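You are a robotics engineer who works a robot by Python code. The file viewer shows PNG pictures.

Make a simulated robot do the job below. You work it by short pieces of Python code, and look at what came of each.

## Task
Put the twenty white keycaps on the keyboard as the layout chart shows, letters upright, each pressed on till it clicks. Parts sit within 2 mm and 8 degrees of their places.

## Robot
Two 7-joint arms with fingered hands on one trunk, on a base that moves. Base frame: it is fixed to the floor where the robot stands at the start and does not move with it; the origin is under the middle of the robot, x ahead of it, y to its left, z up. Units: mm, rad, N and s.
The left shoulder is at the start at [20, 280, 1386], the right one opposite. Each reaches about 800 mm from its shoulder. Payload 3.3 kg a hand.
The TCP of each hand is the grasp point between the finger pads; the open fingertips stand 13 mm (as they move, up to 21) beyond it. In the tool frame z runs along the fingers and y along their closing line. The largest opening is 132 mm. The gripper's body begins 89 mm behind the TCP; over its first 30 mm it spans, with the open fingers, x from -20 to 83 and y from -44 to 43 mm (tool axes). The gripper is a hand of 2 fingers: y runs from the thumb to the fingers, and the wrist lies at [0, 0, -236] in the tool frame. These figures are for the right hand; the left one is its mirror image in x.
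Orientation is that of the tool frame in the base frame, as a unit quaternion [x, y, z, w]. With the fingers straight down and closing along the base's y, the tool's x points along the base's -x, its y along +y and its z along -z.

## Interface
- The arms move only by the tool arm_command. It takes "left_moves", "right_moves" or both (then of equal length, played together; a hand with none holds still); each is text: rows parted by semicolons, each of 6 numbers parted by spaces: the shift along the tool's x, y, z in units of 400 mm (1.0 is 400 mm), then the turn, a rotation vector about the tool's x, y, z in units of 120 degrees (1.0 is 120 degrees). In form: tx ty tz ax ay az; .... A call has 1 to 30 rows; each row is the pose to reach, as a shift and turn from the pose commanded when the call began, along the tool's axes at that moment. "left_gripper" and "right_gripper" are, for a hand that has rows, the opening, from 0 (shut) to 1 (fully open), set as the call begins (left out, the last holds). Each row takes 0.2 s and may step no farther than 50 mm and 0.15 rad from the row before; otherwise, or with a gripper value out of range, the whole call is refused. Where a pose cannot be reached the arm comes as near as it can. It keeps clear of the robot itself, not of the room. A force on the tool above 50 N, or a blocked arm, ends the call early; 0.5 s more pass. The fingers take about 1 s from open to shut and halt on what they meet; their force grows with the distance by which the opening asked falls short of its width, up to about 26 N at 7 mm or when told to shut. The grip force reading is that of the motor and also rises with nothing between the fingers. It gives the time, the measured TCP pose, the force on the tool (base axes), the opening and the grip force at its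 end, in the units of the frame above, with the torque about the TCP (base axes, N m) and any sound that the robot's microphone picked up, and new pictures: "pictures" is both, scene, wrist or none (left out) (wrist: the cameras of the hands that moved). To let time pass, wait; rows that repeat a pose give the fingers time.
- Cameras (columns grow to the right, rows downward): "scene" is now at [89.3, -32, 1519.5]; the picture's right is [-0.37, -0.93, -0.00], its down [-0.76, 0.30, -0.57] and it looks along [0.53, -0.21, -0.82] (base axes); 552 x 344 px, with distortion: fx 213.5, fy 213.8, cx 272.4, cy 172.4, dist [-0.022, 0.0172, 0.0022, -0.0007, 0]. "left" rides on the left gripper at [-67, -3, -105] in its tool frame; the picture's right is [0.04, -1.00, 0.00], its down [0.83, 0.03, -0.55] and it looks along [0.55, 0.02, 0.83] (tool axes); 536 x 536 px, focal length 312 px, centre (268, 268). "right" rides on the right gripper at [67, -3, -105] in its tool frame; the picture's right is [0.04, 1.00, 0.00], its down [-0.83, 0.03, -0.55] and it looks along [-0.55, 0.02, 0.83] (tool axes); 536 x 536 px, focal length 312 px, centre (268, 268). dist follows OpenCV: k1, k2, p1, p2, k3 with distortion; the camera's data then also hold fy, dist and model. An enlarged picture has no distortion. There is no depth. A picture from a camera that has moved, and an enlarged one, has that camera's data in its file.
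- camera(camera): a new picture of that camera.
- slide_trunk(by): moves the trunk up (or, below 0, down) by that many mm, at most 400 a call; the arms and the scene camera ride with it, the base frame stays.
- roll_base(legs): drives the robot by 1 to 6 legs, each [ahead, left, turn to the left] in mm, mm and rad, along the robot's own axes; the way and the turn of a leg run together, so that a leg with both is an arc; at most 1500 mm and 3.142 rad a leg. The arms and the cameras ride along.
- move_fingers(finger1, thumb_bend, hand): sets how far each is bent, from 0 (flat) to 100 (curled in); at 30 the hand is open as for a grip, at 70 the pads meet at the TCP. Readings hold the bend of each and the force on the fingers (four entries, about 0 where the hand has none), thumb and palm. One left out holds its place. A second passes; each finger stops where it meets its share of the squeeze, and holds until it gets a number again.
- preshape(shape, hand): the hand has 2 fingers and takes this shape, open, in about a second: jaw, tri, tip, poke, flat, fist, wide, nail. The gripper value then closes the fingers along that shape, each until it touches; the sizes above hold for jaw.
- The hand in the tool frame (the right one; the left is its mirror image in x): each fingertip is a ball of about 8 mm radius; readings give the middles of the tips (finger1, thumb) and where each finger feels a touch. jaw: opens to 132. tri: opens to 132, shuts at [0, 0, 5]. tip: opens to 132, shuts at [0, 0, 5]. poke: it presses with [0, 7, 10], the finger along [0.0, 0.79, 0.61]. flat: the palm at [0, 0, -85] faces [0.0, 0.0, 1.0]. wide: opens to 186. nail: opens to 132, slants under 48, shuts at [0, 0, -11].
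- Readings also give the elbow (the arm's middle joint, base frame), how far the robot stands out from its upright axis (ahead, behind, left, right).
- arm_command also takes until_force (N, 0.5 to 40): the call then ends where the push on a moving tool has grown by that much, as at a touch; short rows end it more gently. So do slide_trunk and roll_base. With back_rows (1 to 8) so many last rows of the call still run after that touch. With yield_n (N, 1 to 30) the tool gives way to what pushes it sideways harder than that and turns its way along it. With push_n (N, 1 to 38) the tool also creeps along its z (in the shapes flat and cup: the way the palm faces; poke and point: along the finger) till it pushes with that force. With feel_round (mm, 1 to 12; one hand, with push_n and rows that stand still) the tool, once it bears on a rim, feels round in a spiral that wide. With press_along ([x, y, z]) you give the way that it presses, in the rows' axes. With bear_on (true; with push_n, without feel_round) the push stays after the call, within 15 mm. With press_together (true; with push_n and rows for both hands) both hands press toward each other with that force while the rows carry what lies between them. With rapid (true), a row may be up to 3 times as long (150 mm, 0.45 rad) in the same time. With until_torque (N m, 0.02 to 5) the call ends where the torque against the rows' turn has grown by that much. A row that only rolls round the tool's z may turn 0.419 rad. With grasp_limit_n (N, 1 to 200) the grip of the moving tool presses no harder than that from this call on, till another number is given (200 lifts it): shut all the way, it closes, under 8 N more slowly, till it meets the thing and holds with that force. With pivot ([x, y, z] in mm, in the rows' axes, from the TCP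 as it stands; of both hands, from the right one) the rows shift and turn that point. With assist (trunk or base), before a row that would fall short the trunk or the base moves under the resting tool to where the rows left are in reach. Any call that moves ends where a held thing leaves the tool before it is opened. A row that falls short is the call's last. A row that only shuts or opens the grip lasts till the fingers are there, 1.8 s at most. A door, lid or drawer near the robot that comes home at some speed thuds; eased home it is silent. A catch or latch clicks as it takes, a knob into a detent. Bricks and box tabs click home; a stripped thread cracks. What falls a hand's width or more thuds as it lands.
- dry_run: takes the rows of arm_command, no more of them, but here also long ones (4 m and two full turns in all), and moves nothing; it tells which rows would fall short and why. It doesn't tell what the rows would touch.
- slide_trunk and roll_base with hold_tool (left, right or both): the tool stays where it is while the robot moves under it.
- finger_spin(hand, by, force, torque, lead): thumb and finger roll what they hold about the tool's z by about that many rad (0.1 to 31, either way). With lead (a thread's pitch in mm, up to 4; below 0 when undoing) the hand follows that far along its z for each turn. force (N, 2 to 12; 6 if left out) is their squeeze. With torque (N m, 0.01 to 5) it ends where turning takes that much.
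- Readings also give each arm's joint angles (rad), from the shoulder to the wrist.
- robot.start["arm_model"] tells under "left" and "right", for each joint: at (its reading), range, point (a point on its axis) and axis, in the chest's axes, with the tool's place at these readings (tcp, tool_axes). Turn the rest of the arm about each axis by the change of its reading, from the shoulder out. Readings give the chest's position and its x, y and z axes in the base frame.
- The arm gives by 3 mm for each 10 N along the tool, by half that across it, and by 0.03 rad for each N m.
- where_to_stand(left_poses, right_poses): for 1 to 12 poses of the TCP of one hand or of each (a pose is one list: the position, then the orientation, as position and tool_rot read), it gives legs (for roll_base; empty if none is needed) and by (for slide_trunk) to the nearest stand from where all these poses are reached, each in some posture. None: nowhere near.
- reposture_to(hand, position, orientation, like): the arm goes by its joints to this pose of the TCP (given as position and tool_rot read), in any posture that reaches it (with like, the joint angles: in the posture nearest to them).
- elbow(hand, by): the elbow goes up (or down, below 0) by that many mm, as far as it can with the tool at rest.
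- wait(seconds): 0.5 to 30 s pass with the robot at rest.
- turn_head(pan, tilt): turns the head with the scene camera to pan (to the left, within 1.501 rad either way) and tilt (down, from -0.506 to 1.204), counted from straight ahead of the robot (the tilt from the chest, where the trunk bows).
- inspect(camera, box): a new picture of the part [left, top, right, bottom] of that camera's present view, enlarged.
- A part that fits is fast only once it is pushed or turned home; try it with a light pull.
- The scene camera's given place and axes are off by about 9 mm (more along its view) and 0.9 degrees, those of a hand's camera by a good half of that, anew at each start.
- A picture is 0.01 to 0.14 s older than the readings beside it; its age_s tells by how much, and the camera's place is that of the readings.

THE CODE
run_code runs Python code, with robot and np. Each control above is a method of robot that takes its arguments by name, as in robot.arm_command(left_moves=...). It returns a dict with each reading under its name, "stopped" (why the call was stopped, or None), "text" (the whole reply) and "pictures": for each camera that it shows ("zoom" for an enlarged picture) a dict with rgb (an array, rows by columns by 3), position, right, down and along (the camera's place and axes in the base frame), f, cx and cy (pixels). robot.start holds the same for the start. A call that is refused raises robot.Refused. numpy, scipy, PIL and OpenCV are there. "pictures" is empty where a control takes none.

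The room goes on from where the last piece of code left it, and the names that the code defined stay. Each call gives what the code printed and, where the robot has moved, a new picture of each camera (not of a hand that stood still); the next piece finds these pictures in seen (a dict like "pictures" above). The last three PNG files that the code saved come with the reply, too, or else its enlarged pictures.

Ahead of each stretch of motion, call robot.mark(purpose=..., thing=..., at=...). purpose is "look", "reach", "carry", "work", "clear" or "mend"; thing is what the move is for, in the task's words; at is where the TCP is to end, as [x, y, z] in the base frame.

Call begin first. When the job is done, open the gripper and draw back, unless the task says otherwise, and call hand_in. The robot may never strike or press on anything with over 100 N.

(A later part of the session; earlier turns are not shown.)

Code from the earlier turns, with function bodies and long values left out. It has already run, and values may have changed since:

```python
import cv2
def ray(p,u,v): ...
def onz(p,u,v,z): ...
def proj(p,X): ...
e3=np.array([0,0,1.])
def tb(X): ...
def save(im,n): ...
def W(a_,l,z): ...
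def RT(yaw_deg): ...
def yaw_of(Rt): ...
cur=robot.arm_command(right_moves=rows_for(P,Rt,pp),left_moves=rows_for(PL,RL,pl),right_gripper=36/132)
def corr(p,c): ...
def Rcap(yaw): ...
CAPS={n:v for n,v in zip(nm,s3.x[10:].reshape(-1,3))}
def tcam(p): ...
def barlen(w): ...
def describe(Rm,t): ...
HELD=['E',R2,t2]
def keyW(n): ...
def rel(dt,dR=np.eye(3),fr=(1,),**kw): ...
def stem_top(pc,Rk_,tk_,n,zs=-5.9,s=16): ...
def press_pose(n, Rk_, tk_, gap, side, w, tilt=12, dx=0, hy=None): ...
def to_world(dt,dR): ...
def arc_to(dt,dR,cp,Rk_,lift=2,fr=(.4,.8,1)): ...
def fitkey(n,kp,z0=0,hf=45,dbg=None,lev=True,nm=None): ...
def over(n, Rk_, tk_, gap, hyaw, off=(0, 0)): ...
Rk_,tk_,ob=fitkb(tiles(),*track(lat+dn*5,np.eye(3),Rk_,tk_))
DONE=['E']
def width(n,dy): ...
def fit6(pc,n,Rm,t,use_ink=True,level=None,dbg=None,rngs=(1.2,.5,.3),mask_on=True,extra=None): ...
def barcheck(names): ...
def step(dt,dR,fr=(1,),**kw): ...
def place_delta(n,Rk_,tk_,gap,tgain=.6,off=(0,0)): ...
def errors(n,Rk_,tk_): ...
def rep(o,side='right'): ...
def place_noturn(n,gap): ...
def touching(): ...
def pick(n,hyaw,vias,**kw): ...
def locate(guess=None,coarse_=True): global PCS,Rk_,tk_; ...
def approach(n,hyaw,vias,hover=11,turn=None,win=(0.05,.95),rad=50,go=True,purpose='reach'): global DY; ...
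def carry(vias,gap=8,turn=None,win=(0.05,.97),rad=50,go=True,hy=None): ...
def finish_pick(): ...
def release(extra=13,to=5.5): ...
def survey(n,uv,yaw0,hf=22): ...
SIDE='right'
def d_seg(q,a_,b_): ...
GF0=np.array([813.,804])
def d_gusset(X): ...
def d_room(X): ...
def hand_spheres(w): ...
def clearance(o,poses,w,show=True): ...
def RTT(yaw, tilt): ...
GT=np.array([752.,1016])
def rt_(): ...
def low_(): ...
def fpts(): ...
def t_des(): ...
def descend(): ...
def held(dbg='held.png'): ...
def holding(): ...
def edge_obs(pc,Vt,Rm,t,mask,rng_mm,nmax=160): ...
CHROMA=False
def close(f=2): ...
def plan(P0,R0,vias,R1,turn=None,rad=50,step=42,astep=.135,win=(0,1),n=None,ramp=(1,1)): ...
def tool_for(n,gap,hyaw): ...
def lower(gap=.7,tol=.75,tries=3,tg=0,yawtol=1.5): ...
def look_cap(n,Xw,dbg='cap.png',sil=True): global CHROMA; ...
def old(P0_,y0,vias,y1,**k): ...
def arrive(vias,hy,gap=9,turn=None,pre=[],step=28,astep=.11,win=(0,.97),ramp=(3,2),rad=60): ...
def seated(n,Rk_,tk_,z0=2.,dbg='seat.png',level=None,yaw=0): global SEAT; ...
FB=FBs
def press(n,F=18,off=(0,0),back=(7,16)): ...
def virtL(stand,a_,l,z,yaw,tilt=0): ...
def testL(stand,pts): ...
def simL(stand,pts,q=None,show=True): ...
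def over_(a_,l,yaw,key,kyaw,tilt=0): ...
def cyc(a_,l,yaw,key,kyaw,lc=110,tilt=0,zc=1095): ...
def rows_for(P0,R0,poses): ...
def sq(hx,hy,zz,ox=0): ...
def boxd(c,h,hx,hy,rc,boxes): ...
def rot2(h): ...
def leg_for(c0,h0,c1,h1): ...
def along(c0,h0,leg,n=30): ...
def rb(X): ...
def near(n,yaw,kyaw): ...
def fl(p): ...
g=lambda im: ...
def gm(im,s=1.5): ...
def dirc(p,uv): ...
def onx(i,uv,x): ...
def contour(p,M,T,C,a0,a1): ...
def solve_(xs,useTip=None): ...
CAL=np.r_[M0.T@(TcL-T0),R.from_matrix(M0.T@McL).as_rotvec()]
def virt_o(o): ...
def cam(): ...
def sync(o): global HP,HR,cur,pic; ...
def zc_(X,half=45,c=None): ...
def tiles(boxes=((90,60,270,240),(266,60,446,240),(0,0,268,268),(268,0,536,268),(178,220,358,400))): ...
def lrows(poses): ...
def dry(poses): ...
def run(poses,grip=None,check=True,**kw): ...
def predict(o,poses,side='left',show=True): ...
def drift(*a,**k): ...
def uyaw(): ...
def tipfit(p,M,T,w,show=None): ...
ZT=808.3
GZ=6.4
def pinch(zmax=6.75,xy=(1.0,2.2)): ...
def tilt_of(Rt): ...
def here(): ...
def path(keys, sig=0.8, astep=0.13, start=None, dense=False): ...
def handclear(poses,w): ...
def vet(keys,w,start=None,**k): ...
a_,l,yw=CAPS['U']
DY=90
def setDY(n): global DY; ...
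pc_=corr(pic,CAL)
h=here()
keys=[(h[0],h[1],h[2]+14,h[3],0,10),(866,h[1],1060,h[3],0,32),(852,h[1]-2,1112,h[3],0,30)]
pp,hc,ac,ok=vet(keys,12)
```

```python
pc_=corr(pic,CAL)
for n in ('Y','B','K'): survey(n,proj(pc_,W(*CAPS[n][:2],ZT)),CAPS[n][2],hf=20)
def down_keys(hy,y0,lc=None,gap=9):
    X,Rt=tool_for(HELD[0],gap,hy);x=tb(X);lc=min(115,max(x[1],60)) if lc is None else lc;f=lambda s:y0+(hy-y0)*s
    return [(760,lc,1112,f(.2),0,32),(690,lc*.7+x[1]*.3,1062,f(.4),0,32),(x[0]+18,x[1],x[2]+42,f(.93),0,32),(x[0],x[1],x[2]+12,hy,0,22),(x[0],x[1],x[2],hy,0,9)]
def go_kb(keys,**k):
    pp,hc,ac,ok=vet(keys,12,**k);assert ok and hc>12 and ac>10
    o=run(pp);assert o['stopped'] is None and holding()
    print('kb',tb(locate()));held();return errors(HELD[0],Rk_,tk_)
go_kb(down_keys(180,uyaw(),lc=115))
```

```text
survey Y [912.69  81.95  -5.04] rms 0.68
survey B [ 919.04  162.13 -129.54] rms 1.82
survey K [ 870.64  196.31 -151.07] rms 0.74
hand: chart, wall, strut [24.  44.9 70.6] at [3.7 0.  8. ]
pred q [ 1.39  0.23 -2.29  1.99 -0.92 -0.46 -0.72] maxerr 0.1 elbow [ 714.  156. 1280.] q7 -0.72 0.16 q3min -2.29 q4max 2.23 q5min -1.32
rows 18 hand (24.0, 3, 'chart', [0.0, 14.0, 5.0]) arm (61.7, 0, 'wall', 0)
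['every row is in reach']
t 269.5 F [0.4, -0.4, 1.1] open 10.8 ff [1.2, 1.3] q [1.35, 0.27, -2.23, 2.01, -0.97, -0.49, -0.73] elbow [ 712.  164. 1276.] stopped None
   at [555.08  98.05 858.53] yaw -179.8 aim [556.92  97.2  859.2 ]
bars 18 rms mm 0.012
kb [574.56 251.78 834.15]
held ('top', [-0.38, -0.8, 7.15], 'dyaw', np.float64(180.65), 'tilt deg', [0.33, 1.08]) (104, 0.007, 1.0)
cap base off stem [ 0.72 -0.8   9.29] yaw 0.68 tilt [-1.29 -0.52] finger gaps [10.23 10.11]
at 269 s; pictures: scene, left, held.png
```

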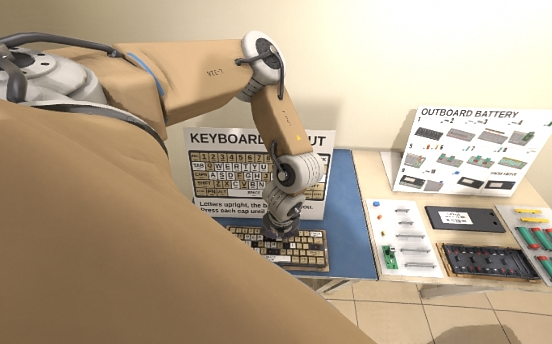

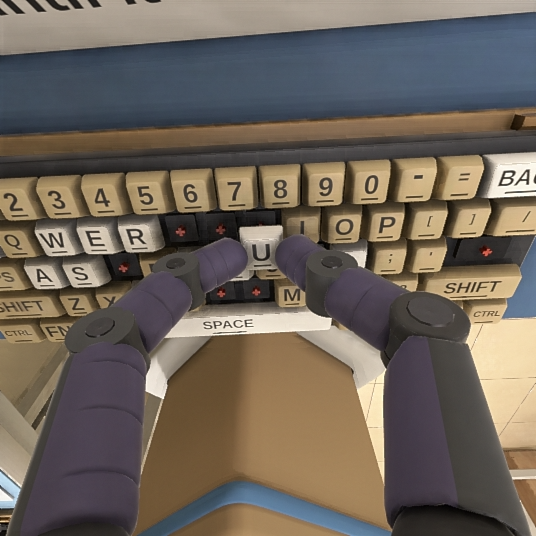

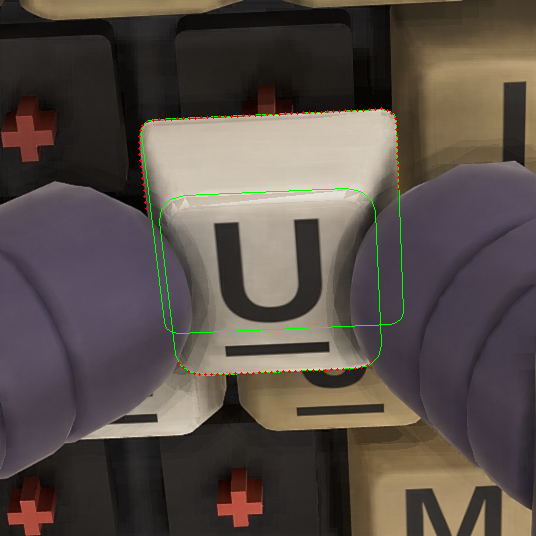

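```python
def finish():
    n=HELD[0];ok=lower();print('aligned',ok)
    if not ok: return
    release();barcheck([n]);c,yw_,tl,q=SEAT
    if np.abs(c[:2]).max()<.75 and -.3<c[2]<1.9 and np.abs(tl).max()<2.5 and abs(yw_)<3.5:
        press(n);locate();print(DONE)
    else: print('NOT pressed')
finish()
```

```text
cap base off stem [ 0.72 -0.8   9.29] yaw 0.68 tilt [-1.29 -0.52] finger gaps [10.23 10.11]
t 270.4 F [-0.6, -0.3, 0.4] open 10.8 ff [1.2, 1.2] q [1.29, 0.3, -2.18, 1.97, -1.0, -0.51, -0.8] elbow [ 715.  175. 1253.] stopped None
bars 15 rms mm 0.008
   asked [-0.71  0.79 -9.41] got [-0.53  0.53 -8.71]
held ('top', [-0.36, -0.79, 7.13], 'dyaw', np.float64(180.67), 'tilt deg', [0.33, 1.2]) (106, 0.01, 1.0)
cap base off stem [ 0.16 -0.26  0.6 ] yaw -0.05 tilt [-1.25 -0.45] finger gaps [1.47 1.44]
aligned True
t 272.0 F [-0.2, 0.1, 0.5] open 22.7 ff [0.1, 0.0] q [1.3, 0.3, -2.18, 1.99, -1.02, -0.51, -0.78] elbow [ 716.  174. 1259.] stopped None
bars 17 rms mm 0.012
U top off place [ 0.15 -0.39  0.65] yaw -0.23 tilt [-0.39  0.04] (160, 0.016, 0.94)
 bar U [ 0.12 -0.8  -0.25] slope [-0.04 -0.58]
tips over key [ 0.41 -0.75  5.38] mid -0.3
t 275.6 F [0.6, -0.5, 0.5] open 0.0 ff [0.0, 0.1] q [1.31, 0.31, -2.16, 2.01, -1.04, -0.5, -0.76] elbow [ 718.  175. 1262.] stopped None
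   > a touch in row 8; it went on from row 12
   > heard: snap
bars 16 rms mm 0.008
['E', 'R', 'BACK', 'C', 'A', 'TAB', 'W', 'S', 'G', 'SPACE', 'H', 'L', 'U']
at 276 s; pictures: scene, left, held.png, seat.png
```

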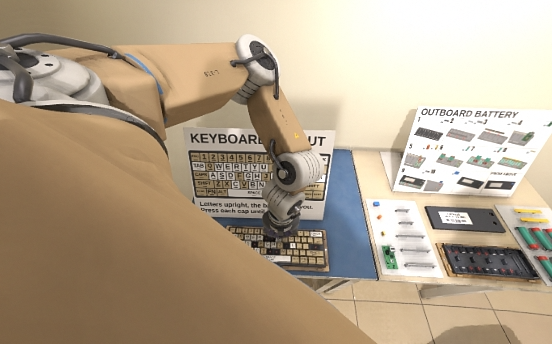

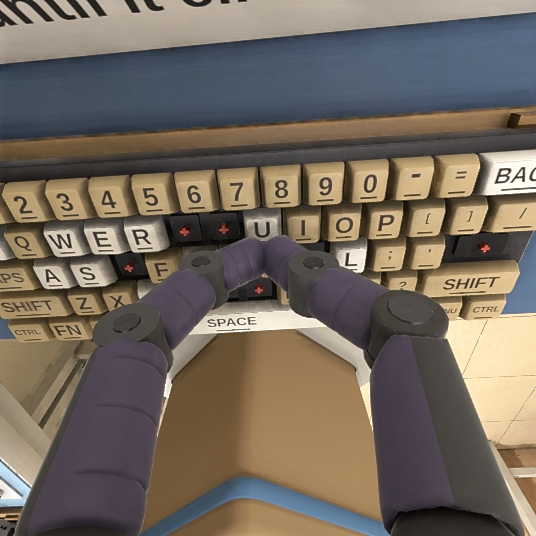

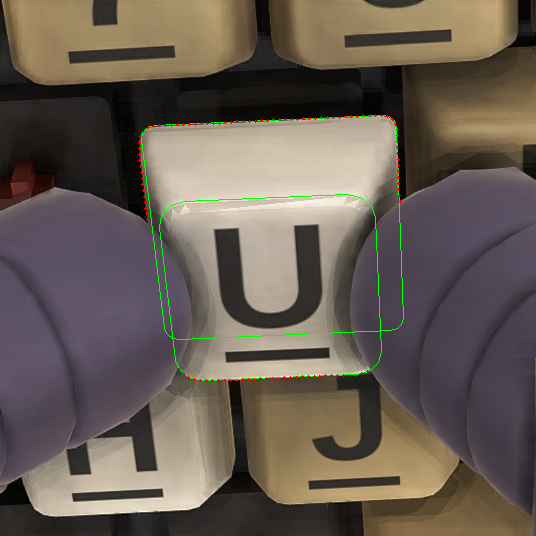

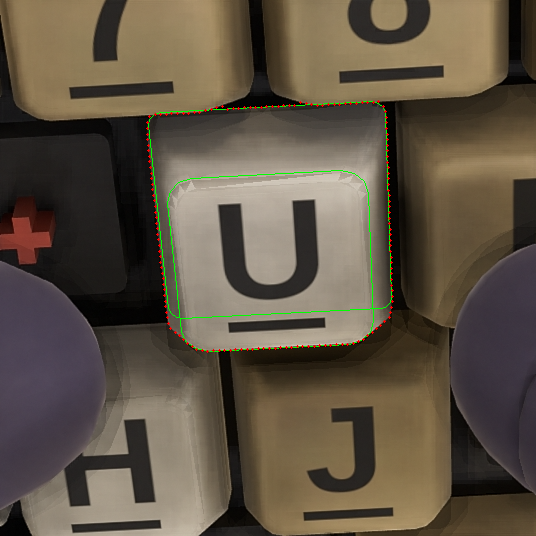

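```python
def up_keys(hy,l,lc=115,a_gate=866):
    h=here();y0=h[3];f=lambda s:y0+(hy-y0)*s
    return [(h[0]+18,h[1]*.8+lc*.2,h[2]+40,f(.07),0,36),(690,lc*.7+h[1]*.3,1062,f(.6),0,45),(755,lc+max(0,l-lc)*.1,1112,f(.8),0,42),(a_gate-14,lc+(l-lc)*.5,1112,f(1),0,38),(a_gate,lc+(l-lc)*.7,1055,hy,0,34)]
a_,l,yw=CAPS['T'];hy=yw+360;print(CAPS['T'])
keys=up_keys(hy,l)+[(868,l,930,hy,0,34),(a_+5,l,850,hy,0,30),(a_+2,l,ZT+GZ+12,hy,0,12)]
pp,hc,ac,ok=vet(keys,24)
print(handclear([(W(a_,l,ZT+GZ),RT(hy))],24))
```

```text
[ 859.28  293.62 -108.11]
hand: chart, wall, strut [23.6 26.7 12.1] at [ 8.7 17.3 23.7]
pred q [ 1.32  0.99 -2.31  1.23 -0.62  0.14 -0.77] maxerr 0.1 elbow [ 756.  370. 1289.] q7 -0.8 -0.26 q3min -2.32 q4max 2.23 q5min -1.45
rows 24 hand (12.1, 23, 'strut', [0.0, -45.0, -46.0]) arm (29.4, 23, 'chart', 1)
['every row is in reach']
[[28.17 34.91  7.31]]
at 276 s; pictures: scene
```

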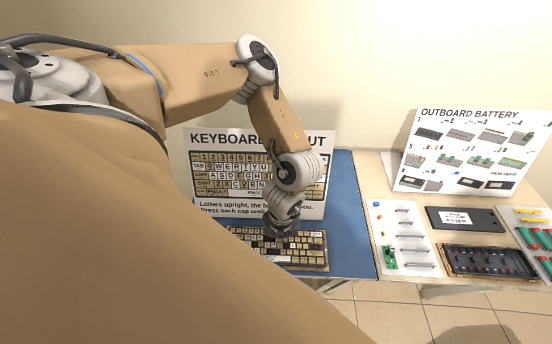

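```python
robot.mark(purpose='reach',thing='keycap T',at=W(a_,l,ZT+GZ).round().tolist())
o=run(pp,grip=24,grasp_limit_n=12);print(setDY('T'))
Rm,t=look_cap('T',W(a_,l,ZT))
pc_=corr(pic,CAL);im=pic['rgb'].copy()
for dl in (296,):
    q=proj(pc_,np.array([W(GF0[0]+(GT[0]-GF0[0])*s_,dl,GF0[1]+(GT[1]-GF0[1])*s_) for s_ in np.linspace(0,.35,8)]))
    for u,v in q: cv2.circle(im,(int(u),int(v)),2,(255,0,0),-1)
save(cv2.resize(im,None,fx=1.6,fy=1.6),'a.png')
```

```text
t 281.6 F [-0.9, -0.1, -0.6] open 25.5 ff [0.0, 0.0] q [1.25, 1.03, -2.15, 1.23, -0.71, 0.09, -0.85] elbow [ 754.  379. 1284.] stopped None
   at [863.21 291.35 826.78] yaw -108.4 aim [861.28 293.62 826.7 ]
0
T ('top', [-1.74, -3.33, 18.18], 'dyaw', np.float64(0.34), 'tilt deg', [-0.03, 0.04]) (160, 0.003, 1.0) world [859.49 290.76 808.6 ]
at 282 s; pictures: scene, left, cap.png, a.png
```

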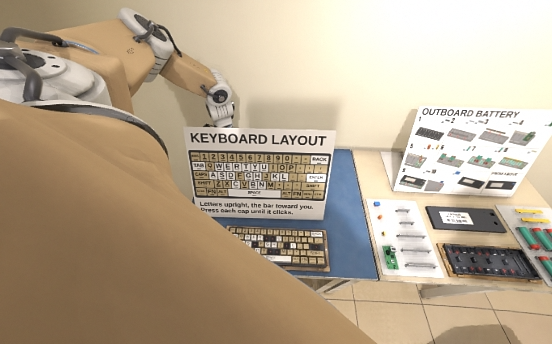

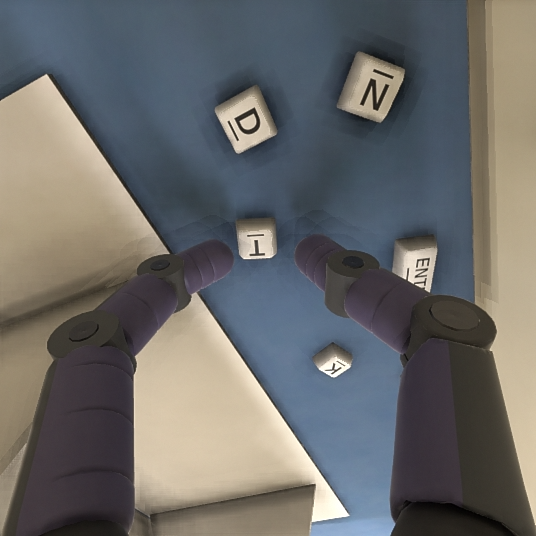

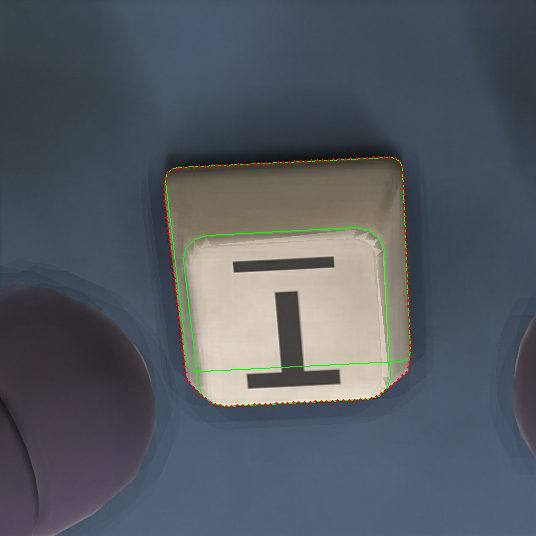

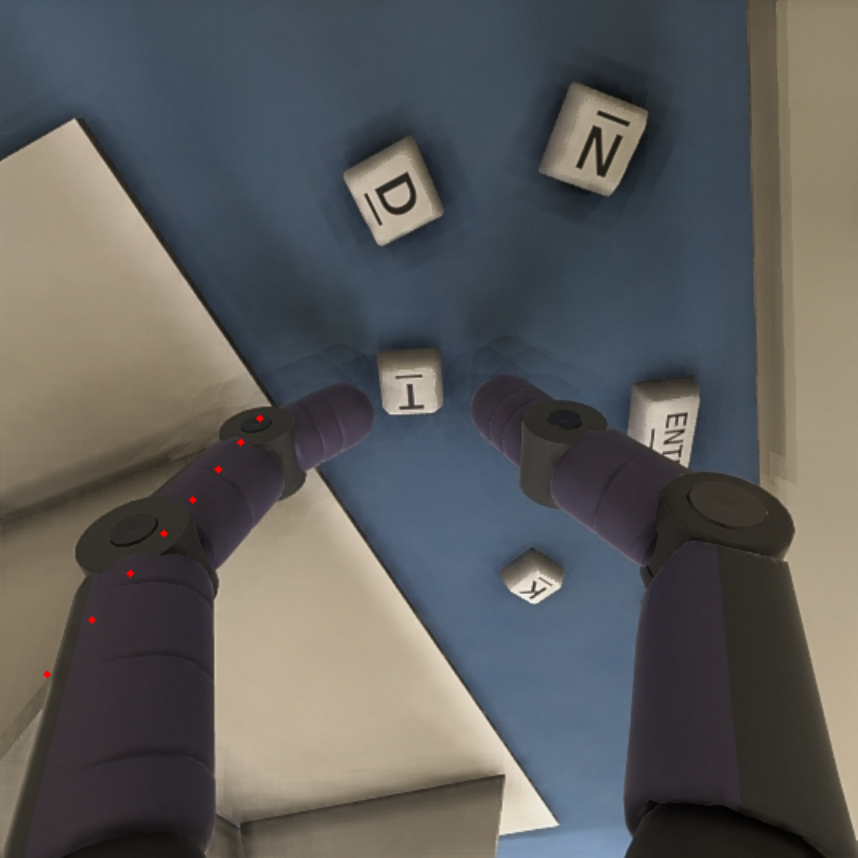

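```python
f_r=tb(onz(pc_,502/1.6,775/1.6,802.5));print('right strut foot',f_r,'left strut base',tb(onz(pc_,2/1.6,522/1.6,802.5)),tb(onz(pc_,200/1.6,440/1.6,802.5)))
o_,d_=ray(pc_,497/1.6,857/1.6);o_,d_=tb(o_),tb(d_);X=o_+d_*(f_r[1]-o_[1])/d_[1];print('edge pt',X,'slope',(X[0]-f_r[0])/(X[2]-f_r[2]),(GT[0]-GF0[0])/(GT[1]-GF0[1]))
print(handclear([(W(859.5+1,290.8,ZT+GZ),HR)],25.5))
```

```text
right strut foot [810.8   33.65 802.5 ] left strut base [705.79 291.05 802.5 ] [790.7  295.35 802.5 ]
edge pt [803.28  33.65 838.91] slope -0.20652441470250696 -0.28773584905660377
[[29.5  33.63  7.39]]
at 282 s; pictures: none, as the robot has not moved
```

```python
for n in ('D','N'): 
    old_=CAPS[n].copy();survey(n,proj(pc_,W(*CAPS[n][:2],ZT)),CAPS[n][2],hf=50)
pinch()
```

```text
survey D [874.62 337.7    4.27] rms 1.4
survey N [ 919.99  331.64 -127.38] rms 5.68
t 282.7 F [0.5, -0.3, -0.2] open 25.5 ff [0.0, 0.1] q [1.22, 1.02, -2.14, 1.21, -0.68, 0.1, -0.84] elbow [ 749.  378. 1276.] stopped None
T ('top', [-0.78, 0.44, 6.53], 'dyaw', np.float64(-0.04), 'tilt deg', [0.03, 0.24]) (160, 0.025, 1.0) world [858.93 290.22 808.62]
   off the wanted pinch [-0.78  0.44  0.13]
ff [0.0, 0.1, 0.0, 0.0, 0.1, 0.0]
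t 283.8 F [-0.1, -0.4, 0.7] open 12.0 ff [1.4, 1.2] q [1.22, 1.02, -2.14, 1.21, -0.68, 0.1, -0.84] elbow [ 751.  377. 1275.] stopped None
held ('top', [-0.87, 0.14, 6.51], 'dyaw', np.float64(0.95), 'tilt deg', [0.04, 0.5]) (104, 0.01, 0.99)
holding True
at 284 s; pictures: scene, left, cap.png, held.png
```

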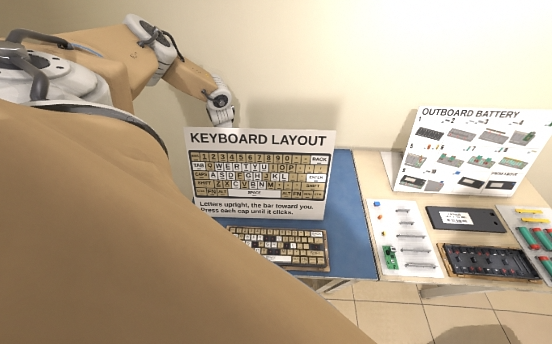

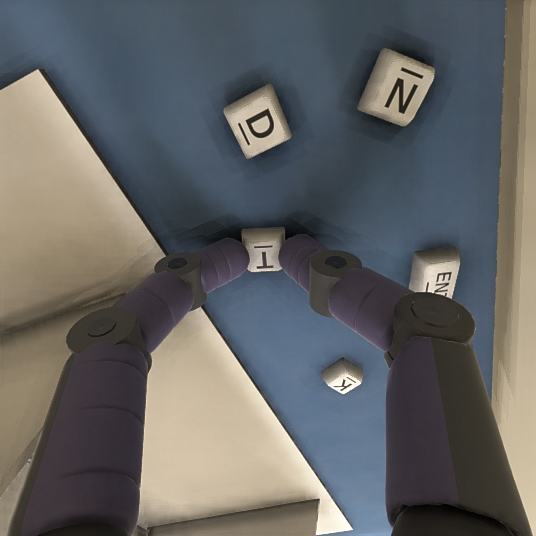

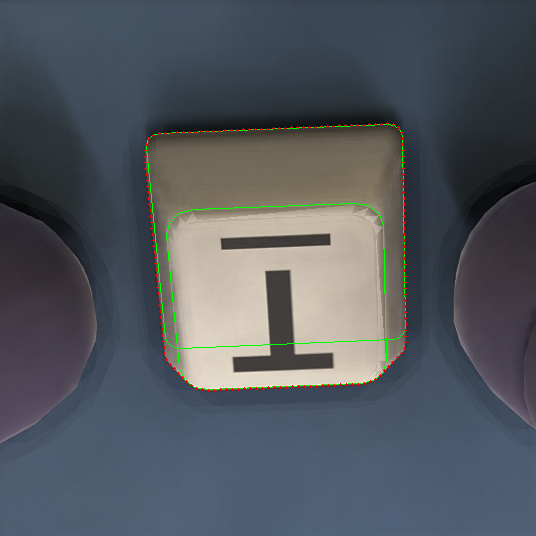

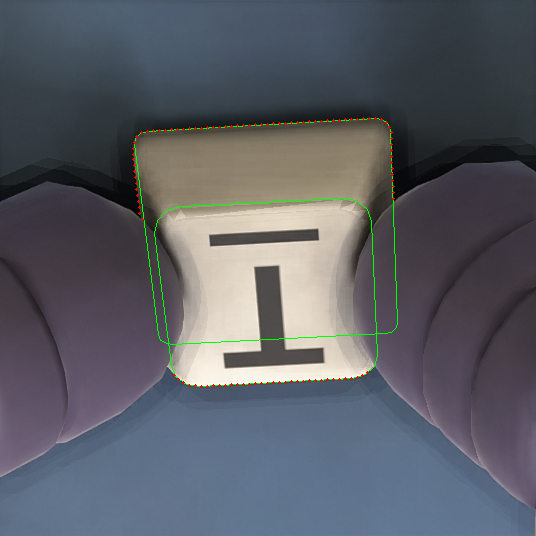

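```python
def out_keys(lc=115,a_gate=866,yg=None):
    h=here();l=h[1];yg=h[3] if yg is None else yg
    return [(h[0]+.15*(a_gate-h[0]),l,h[2]+14,h[3],h[4],11),(a_gate+1,l,905,(h[3]+yg)/2,0,36),(a_gate,lc+(l-lc)*.7,1058,yg,0,38),(a_gate-14,lc+(l-lc)*.5,1112,yg,0,38)]
def fast(keys,s=38): return [k[:5]+(s if k[5]==32 else k[5],) for k in keys]
keys=out_keys()+fast(down_keys(360,uyaw(),lc=130))
pp,hc,ac,ok=vet(keys,12)
```

```text
hand: chart, wall, strut [24.3 28.4  7.2] at [13.3  5.   0. ]
pred q [ 1.25  0.41 -2.14  2.1  -1.09 -0.6   2.38] maxerr 0.2 elbow [ 730.  208. 1245.] q7 -0.84 2.4 q3min -2.14 q4max 2.33 q5min -1.45
rows 28 hand (8.7, 0, 'strut', [0.0, -44.0, -46.0]) arm (27.5, 0, 'chart', 1)
['every row is in reach']
at 284 s; pictures: scene
```

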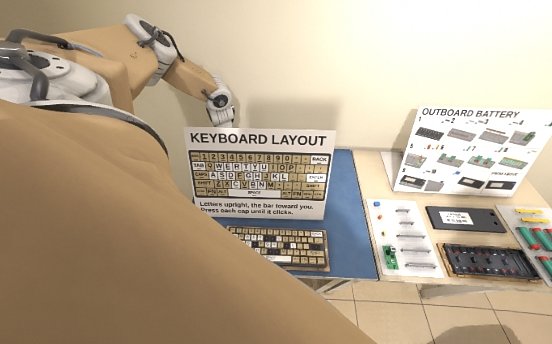

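```python
def go_kb(keys,hmin=12,**k):
    n=HELD[0];pp,hc,ac,ok=vet(keys,12,**k);assert ok and hc>hmin and ac>10
    robot.mark(purpose='carry',thing='keycap '+n,at=(keyW(n)+[0,0,FB]).round().tolist())
    o=run(pp);assert o['stopped'] is None and holding()
    print('kb',tb(locate()));held();return errors(HELD[0],Rk_,tk_)
go_kb(keys,6)
```

```text
hand: chart, wall, strut [24.3 28.4  7.2] at [13.3  5.   0. ]
pred q [ 1.25  0.41 -2.14  2.1  -1.09 -0.6   2.38] maxerr 0.2 elbow [ 730.  208. 1245.] q7 -0.84 2.4 q3min -2.14 q4max 2.33 q5min -1.45
rows 28 hand (8.7, 0, 'strut', [0.0, -44.0, -46.0]) arm (27.5, 0, 'chart', 1)
['every row is in reach']
t 289.9 F [0.7, 0.3, -0.1] open 11.6 ff [1.3, 1.3] q [1.26, 0.38, -2.2, 2.11, -1.05, -0.62, 2.4] elbow [ 724.  198. 1250.] stopped None
   at [553.38 136.47 856.33] yaw -0.2 aim [555.5 135.8 859.2]
bars 18 rms mm 0.017
kb [575.12 250.34 833.97]
held ('top', [-1.13, 0.0, 7.21], 'dyaw', np.float64(0.68), 'tilt deg', [0.47, 0.98]) (102, 0.011, 1.0)
cap base off stem [-0.53 -1.35  6.98] yaw 0.41 tilt [1.28 0.37] finger gaps [8.   7.83]
at 290 s; pictures: scene, left, held.png
```

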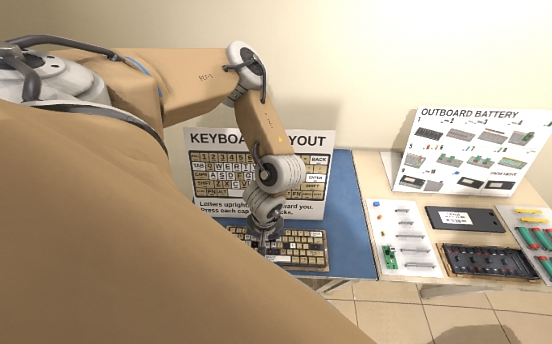

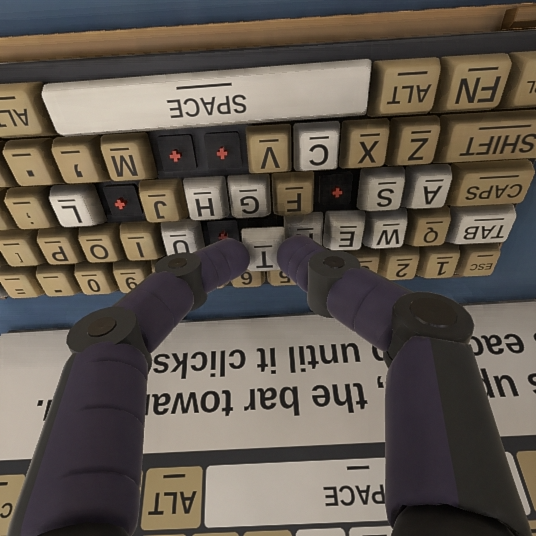

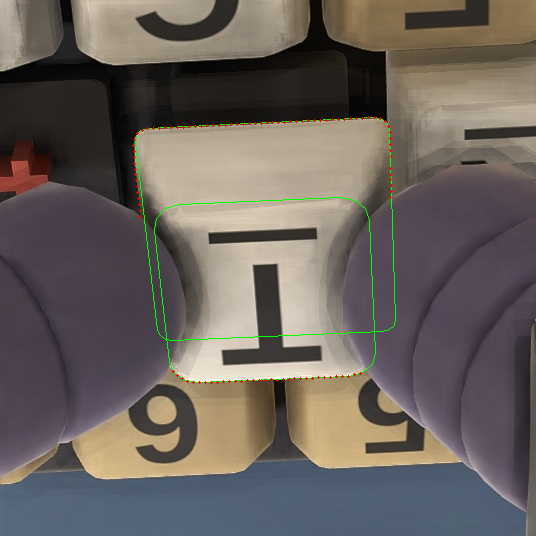

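```python
barcheck(['L','U']);finish()
```

```text
bar L [-0.06 -0.01 -0.42] slope [0.68 0.36]
 bar U [-0.06 -0.03 -0.33] slope [0.34 0.52]
cap base off stem [-0.53 -1.35  6.98] yaw 0.41 tilt [1.28 0.37] finger gaps [8.   7.83]
t 291.4 F [0.4, 0.1, -0.3] open 11.6 ff [1.2, 1.2] q [1.24, 0.4, -2.2, 2.08, -1.02, -0.64, 2.34] elbow [ 726.  203. 1249.] stopped None
bars 15 rms mm 0.015
   asked [ 0.53  1.34 -7.13] got [-0.58  2.49 -7.54]
held ('top', [-1.1, 0.01, 7.19], 'dyaw', np.float64(0.72), 'tilt deg', [0.47, 0.95]) (104, 0.01, 0.99)
cap base off stem [-1.    1.12 -0.53] yaw -0.11 tilt [0.87 0.34] finger gaps [0.35 0.4 ]
t 292.1 F [0.0, 0.0, 0.2] open 11.6 ff [1.2, 1.1] q [1.24, 0.39, -2.2, 2.09, -1.02, -0.64, 2.35] elbow [ 725.  206. 1244.] stopped None
bars 15 rms mm 0.014
   asked [ 0.85 -0.95  0.3 ] got [ 1.1  -0.99  0.84]
held ('top', [-1.06, 0.02, 7.13], 'dyaw', np.float64(0.71), 'tilt deg', [0.5, 1.1]) (103, 0.008, 0.99)
cap base off stem [0.08 0.09 0.37] yaw -0.15 tilt [1.   0.36] finger gaps [1.19 1.25]
aligned True
t 293.7 F [-0.2, 0.0, 0.0] open 24.4 ff [0.0, 0.0] q [1.25, 0.39, -2.2, 2.1, -1.04, -0.63, 2.37] elbow [ 727.  199. 1249.] stopped None
bars 18 rms mm 0.016
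T top off place [-0.13 -0.02  0.67] yaw -0.80 tilt [0.4  0.15] (148, 0.021, 0.89)
 bar T [-0.18  0.44 -0.99] slope [0.04 0.52]
tips over key [ 0.67 -1.05  4.94] mid 0.5
t 296.9 F [-0.4, 0.2, 0.5] open 0.0 ff [0.0, 0.0] q [1.24, 0.42, -2.14, 2.13, -1.1, -0.64, 2.38] elbow [ 730.  208. 1246.] stopped None
   > a touch in row 9; it went on from row 12
   > heard: snap
bars 20 rms mm 0.016
['E', 'R', 'BACK', 'C', 'A', 'TAB', 'W', 'S', 'G', 'SPACE', 'H', 'L', 'U', 'T']
at 297 s; pictures: scene, left, held.png, seat.png
```

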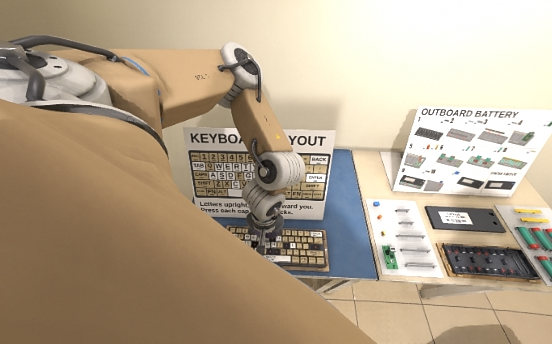

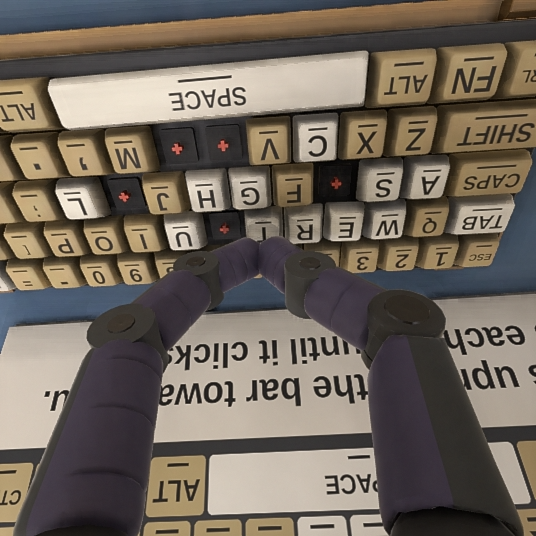

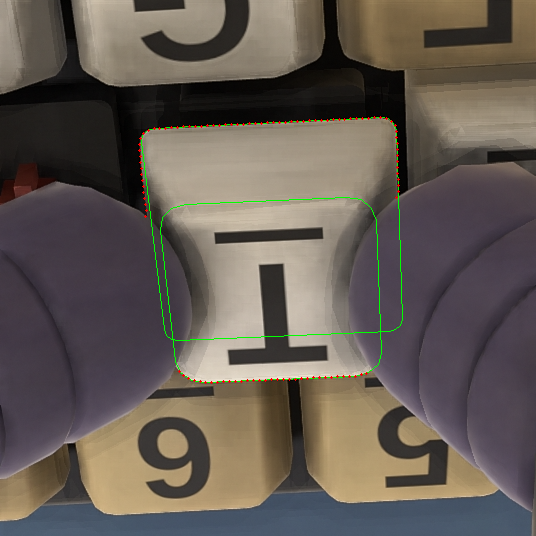

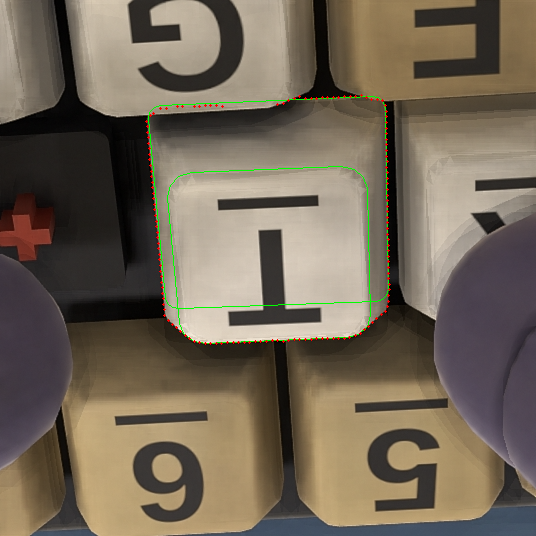

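```python
a_,l,yw=CAPS['D'];hy=yw+360;print(CAPS['D'])
def up_keys(hy,l,lc=125,a_gate=866,a_top=855):
    h=here();y0=h[3];f=lambda s:y0+(hy-y0)*s
    return [(h[0]+18,h[1]*.8+lc*.2,h[2]+40,f(.07),0,36),(690,lc*.7+h[1]*.3,1062,f(.6),0,45),(755,lc+max(0,l-lc)*.1,1112,f(.8),0,42),(a_top,lc+(l-lc)*.5,1112,f(1),0,38),(a_gate,lc+(l-lc)*.75,1045,hy,0,34)]
keys=up_keys(352,l,a_gate=885)+[(885,l,925,354,0,32),(a_+2,l,850,hy,0,30),(a_,l,ZT+GZ+12,hy,0,12)]
pp,hc,ac,ok=vet(keys,25)
print(handclear([(W(a_,l,ZT+GZ),RT(hy))],25))
```

```text
[874.62 337.7    4.27]
hand: chart, wall, strut [14.4 14.  23.9] at [17.7 17.  24.7]
pred q [ 1.31  1.05 -2.36  1.16 -0.57  0.22  1.11] maxerr 0.2 elbow [ 751.  388. 1289.] q7 0.85 2.4 q3min -2.4 q4max 2.31 q5min -1.45
rows 25 hand (14.0, 16, 'wall', [0.0, 0.0, -236.0]) arm (16.0, 16, 'wall', 0)
['every row is in reach']
[[43.2  24.38 21.83]]
at 297 s; pictures: scene
```

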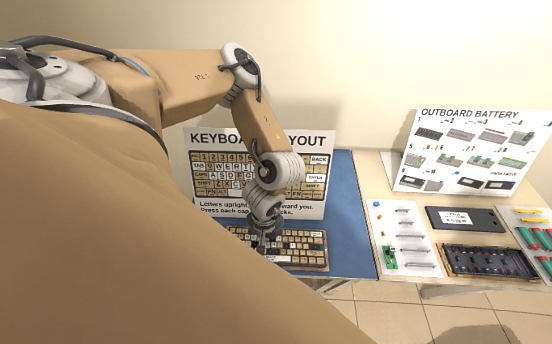

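```python
keys=up_keys(342,l,a_gate=883)+[(883,l,925,345,0,30),(a_+2,l,850,hy,0,30),(a_,l,ZT+GZ+12,hy,0,12)]
pp,hc,ac,ok=vet(keys,25);assert ok and hc>14
robot.mark(purpose='reach',thing='keycap D',at=W(a_,l,ZT+GZ).round().tolist())
o=run(pp,grip=25,grasp_limit_n=12);assert o['stopped'] is None;print(setDY('D'))
Rm,t=look_cap('D',W(a_,l,ZT))
```

```text
hand: chart, wall, strut [14.5 16.  23.9] at [17.7 17.  24.7]
pred q [ 1.3   1.06 -2.33  1.15 -0.58  0.22  1.1 ] maxerr 0.1 elbow [ 751.  390. 1288.] q7 0.69 2.38 q3min -2.4 q4max 2.31 q5min -1.45
rows 25 hand (14.5, 17, 'chart', [68.0, 0.0, -108.0]) arm (18.0, 16, 'wall', 0)
['every row is in reach']
t 303.0 F [0.3, -0.3, -0.2] open 24.2 ff [0.1, 0.0] q [1.21, 1.11, -2.12, 1.17, -0.7, 0.15, 1.0] elbow [ 747.  401. 1283.] stopped None
   at [874.49 338.28 829.1 ] yaw 4.5 aim [874.62 337.7  826.7 ]
0
D ('top', [-1.34, -0.88, 20.74], 'dyaw', np.float64(-0.02), 'tilt deg', [-0.08, -0.27]) (160, 0.014, 1.0) world [875.86 337.61 808.35]
at 303 s; pictures: scene, left, cap.png
```

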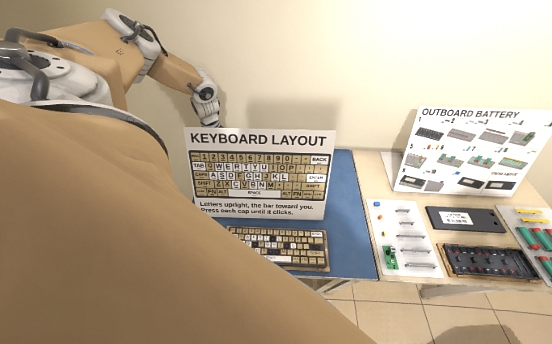

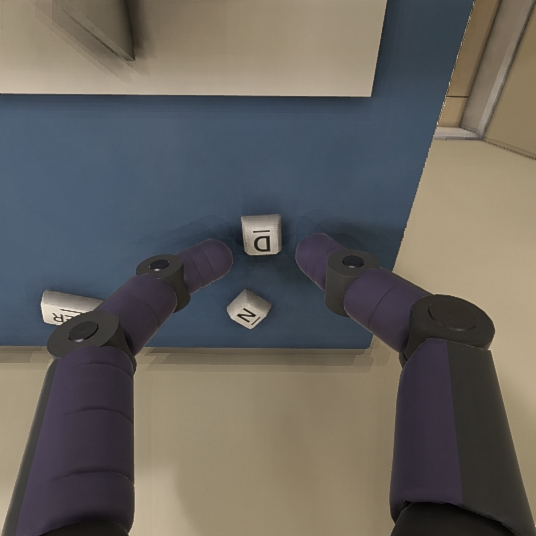

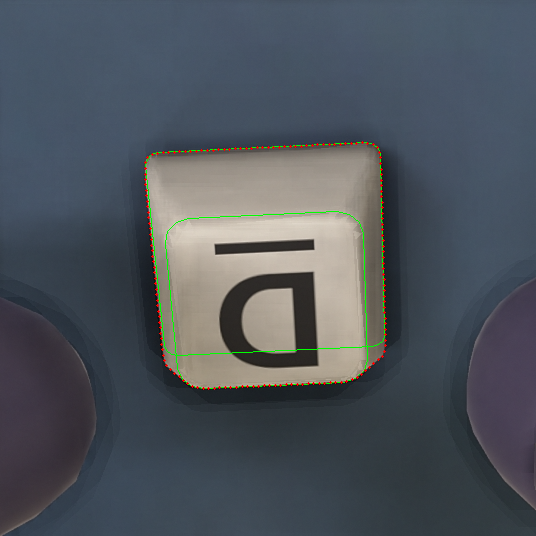

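```python
pc_=corr(pic,CAL);print('table rear edge',tb(onz(pc_,200,346,800.3)),tb(onz(pc_,368,347,800.3)),'strut foot',tb(onz(pc_,134,60,802.5)))
survey('N',proj(pc_,W(*CAPS['N'][:2],ZT)),CAPS['N'][2],hf=36)
pinch()
```

```text
table rear edge [954.03 301.52 800.3 ] [952.87 404.37 800.3 ] strut foot [809.61 292.2  802.5 ]
survey N [ 921.36  331.44 -128.11] rms 1.17
t 303.8 F [1.4, -0.3, 0.7] open 24.7 ff [0.9, 0.8] q [1.16, 1.07, -2.11, 1.11, -0.66, 0.17, 1.01] elbow [ 745.  395. 1275.] stopped None
D ('top', [-0.77, 0.07, 6.24], 'dyaw', np.float64(-0.27), 'tilt deg', [-0.12, -0.42]) (160, 0.025, 1.0) world [875.67 335.79 809.2 ]
   off the wanted pinch [-0.77  0.07 -0.16]
ff [0.9, 0.0, 0.0, 0.0, 0.8, 0.1]
t 304.7 F [-0.1, -0.4, 0.5] open 9.2 ff [1.5, 1.4] q [1.16, 1.07, -2.11, 1.1, -0.66, 0.18, 1.0] elbow [ 744.  396. 1274.] stopped None
   (with print ('top', [-0.69, -0.73, 8.31], 'dyaw', np.float64(-0.12), 'tilt deg', [-1.51, -0.8]) (106, 0.039, 0.8) )
held ('top', [-0.83, -0.66, 7.84], 'dyaw', np.float64(-0.36), 'tilt deg', [3.89, -0.81]) (106, 0.014, 0.92)
holding True
at 305 s; pictures: scene, left, cap.png, held.png
```

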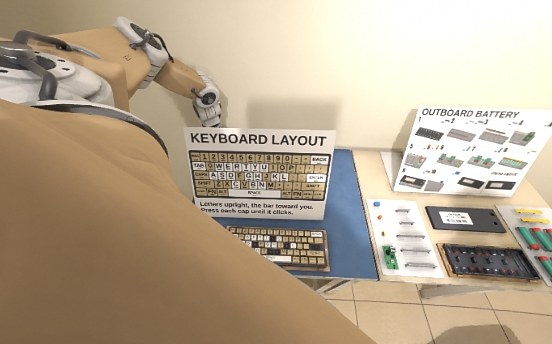

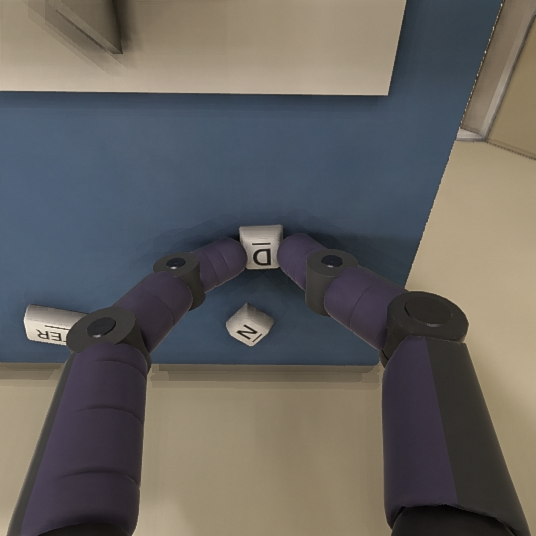

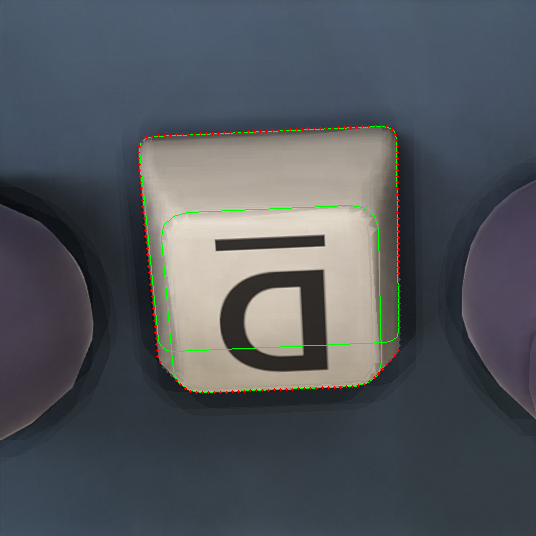

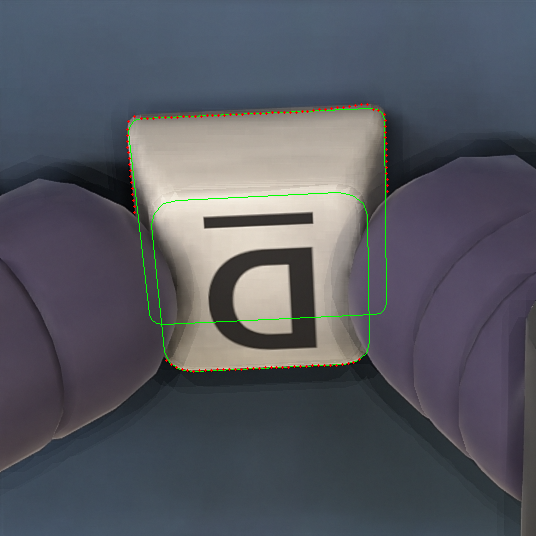

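```python
robot.mark(purpose='mend',thing='keycap D',at=(HP-[0,0,1.5]).round().tolist())
rel(np.array([-.5,0,1.3]),np.eye(3),(0,1),grip=24,grasp_limit_n=12)
Rm,t=look_cap('D',HP+HR@t_des(),sil=False);print(t-t_des(),cur['right_finger forces'])
```

```text
t 306.2 F [0.2, -0.1, 3.1] open 23.2 ff [1.9, 1.5] q [1.16, 1.07, -2.11, 1.1, -0.66, 0.18, 1.01] elbow [ 744.  396. 1274.] stopped None
D ('top', [-0.34, -0.34, 6.34], 'dyaw', np.float64(-0.13), 'tilt deg', [-0.09, -0.29]) (160, 0.022, 1.0) world [875.77 337.46 808.55]
[-0.34 -0.34 -0.06] [1.9, 0.0, 0.0, 0.0, 1.5, 0.0]
at 306 s; pictures: scene, left, cap.png
```

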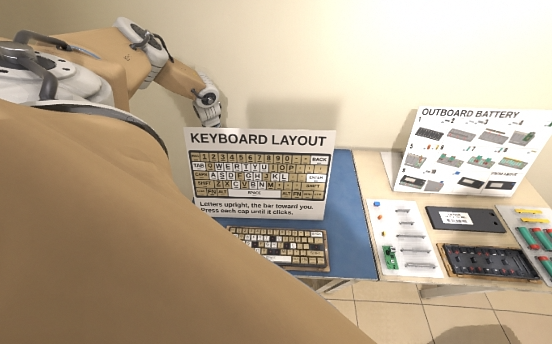

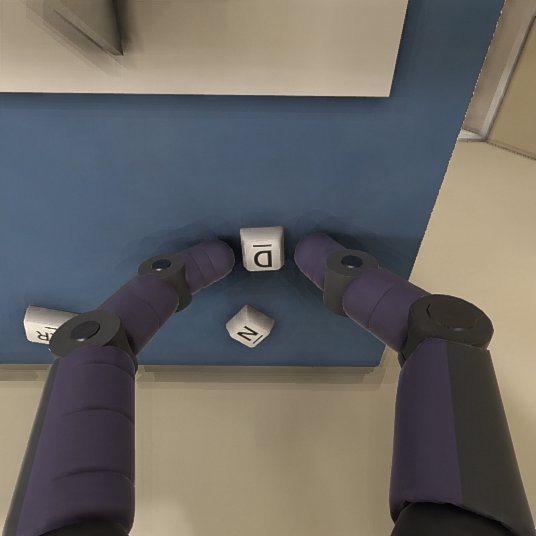

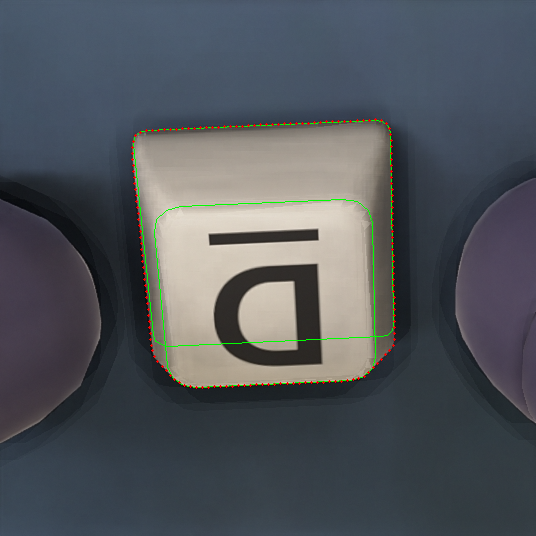

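```python
def close(f=2):
    n=HELD[0];ff=cur[SIDE+'_finger forces'];m=ff[0]+ff[4];up=HR.T@e3*float(np.clip(.3*(m-1.4),0,1.2))
    rel(up,np.eye(3),(1,1),grip=0,grasp_limit_n=f)
    for k in range(3):
        ff=cur[SIDE+'_finger forces']
        if cur[SIDE+'_opening']<width(n,DY)-4 and min(ff[0],ff[4])>.7: break
        rel(HR.T@e3*(.4 if max(ff[0],ff[4])>1.2 else 0),np.eye(3),(1,1))
    held()
close(2);print(holding())
```

```text
t 307.1 F [0.0, 1.1, 3.4] open 6.7 ff [2.6, 4.7] q [1.16, 1.07, -2.11, 1.1, -0.66, 0.18, 1.01] elbow [ 747.  393. 1274.] stopped None
   (with print ('top', [-0.92, 0.36, 8.18], 'dyaw', np.float64(0.03), 'tilt deg', [-1.38, -0.71]) (102, 0.05, 0.91) )
held ('top', [-1.16, 0.41, 7.91], 'dyaw', np.float64(-0.06), 'tilt deg', [3.6, -0.69]) (102, 0.011, 0.92)
False
at 307 s; pictures: scene, left, held.png
```

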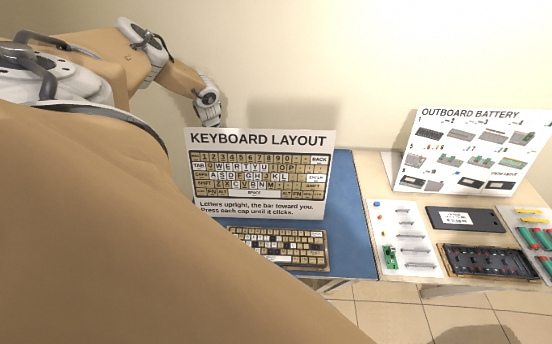

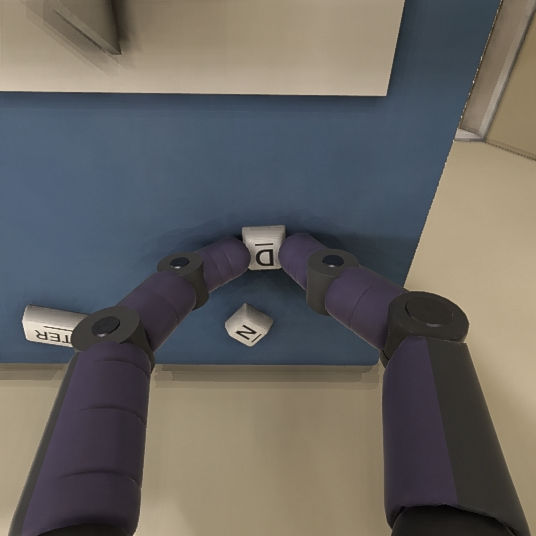

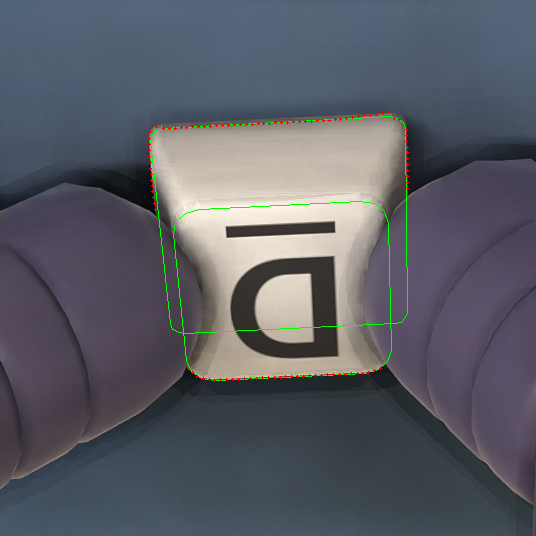

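```python
print(cur['right_fingertips'],cur['left_bend'],cur['left_finger_force'],[ (k,cur[k]) for k in cur if 'touch' in k])
def fit_free(n,Xw,yawc,hf=45,dbg=None):
    global CHROMA
    p=zc_(Xw-[0,0,3],hf);Rm,t=HR.T@Rcap(yawc),HR.T@(Xw-HP);CHROMA=True
    try: Rm,t,q=fit6(tcam(p),n,Rm,t,use_ink=False,level=(HR.T@e3,.0005),dbg=dbg,rngs=(2.5,1.2,.6,.4,.3))
    finally: CHROMA=False
    print(n,describe(Rm,t),q,'world',tb(HP+HR@t),'height under TCP',-(HR@t)[2].round(2));return Rm,t,p
_=fit_free('N',W(*CAPS['N'][:2],ZT),CAPS['N'][2],dbg='a.png')
_=fit_free('D',HP+HR@HELD[2],CAPS['D'][2],dbg='b.png')
save(zc_(HP+HR@[0,0,8],70)['rgb'],'c.png')
```

```text
[[-0.5, -13.3, 6.1], [0.7, 13.9, 6.1]] [67.0, 68.0] 1.8 [('left_touch', [[-0.5, 8.2, 9.8], [-0.2, -12.8, 11.5]]), ('right_touch', [[-0.5, 8.2, 9.8], [-0.2, -12.8, 11.5]])]
N ('top', [-44.14, -9.91, 6.27], 'dyaw', np.float64(227.35), 'tilt deg', [-0.06, -0.45]) (160, 0.013, 1.0) world [920.46 330.18 808.55] height under TCP 6.38
D ('top', [-0.12, 0.41, 6.89], 'dyaw', np.float64(-0.06), 'tilt deg', [-0.05, -0.45]) (99, 0.01, 1.0) world [875.76 336.94 808.04] height under TCP 6.89
at 307 s; pictures: a.png, b.png, c.png
```

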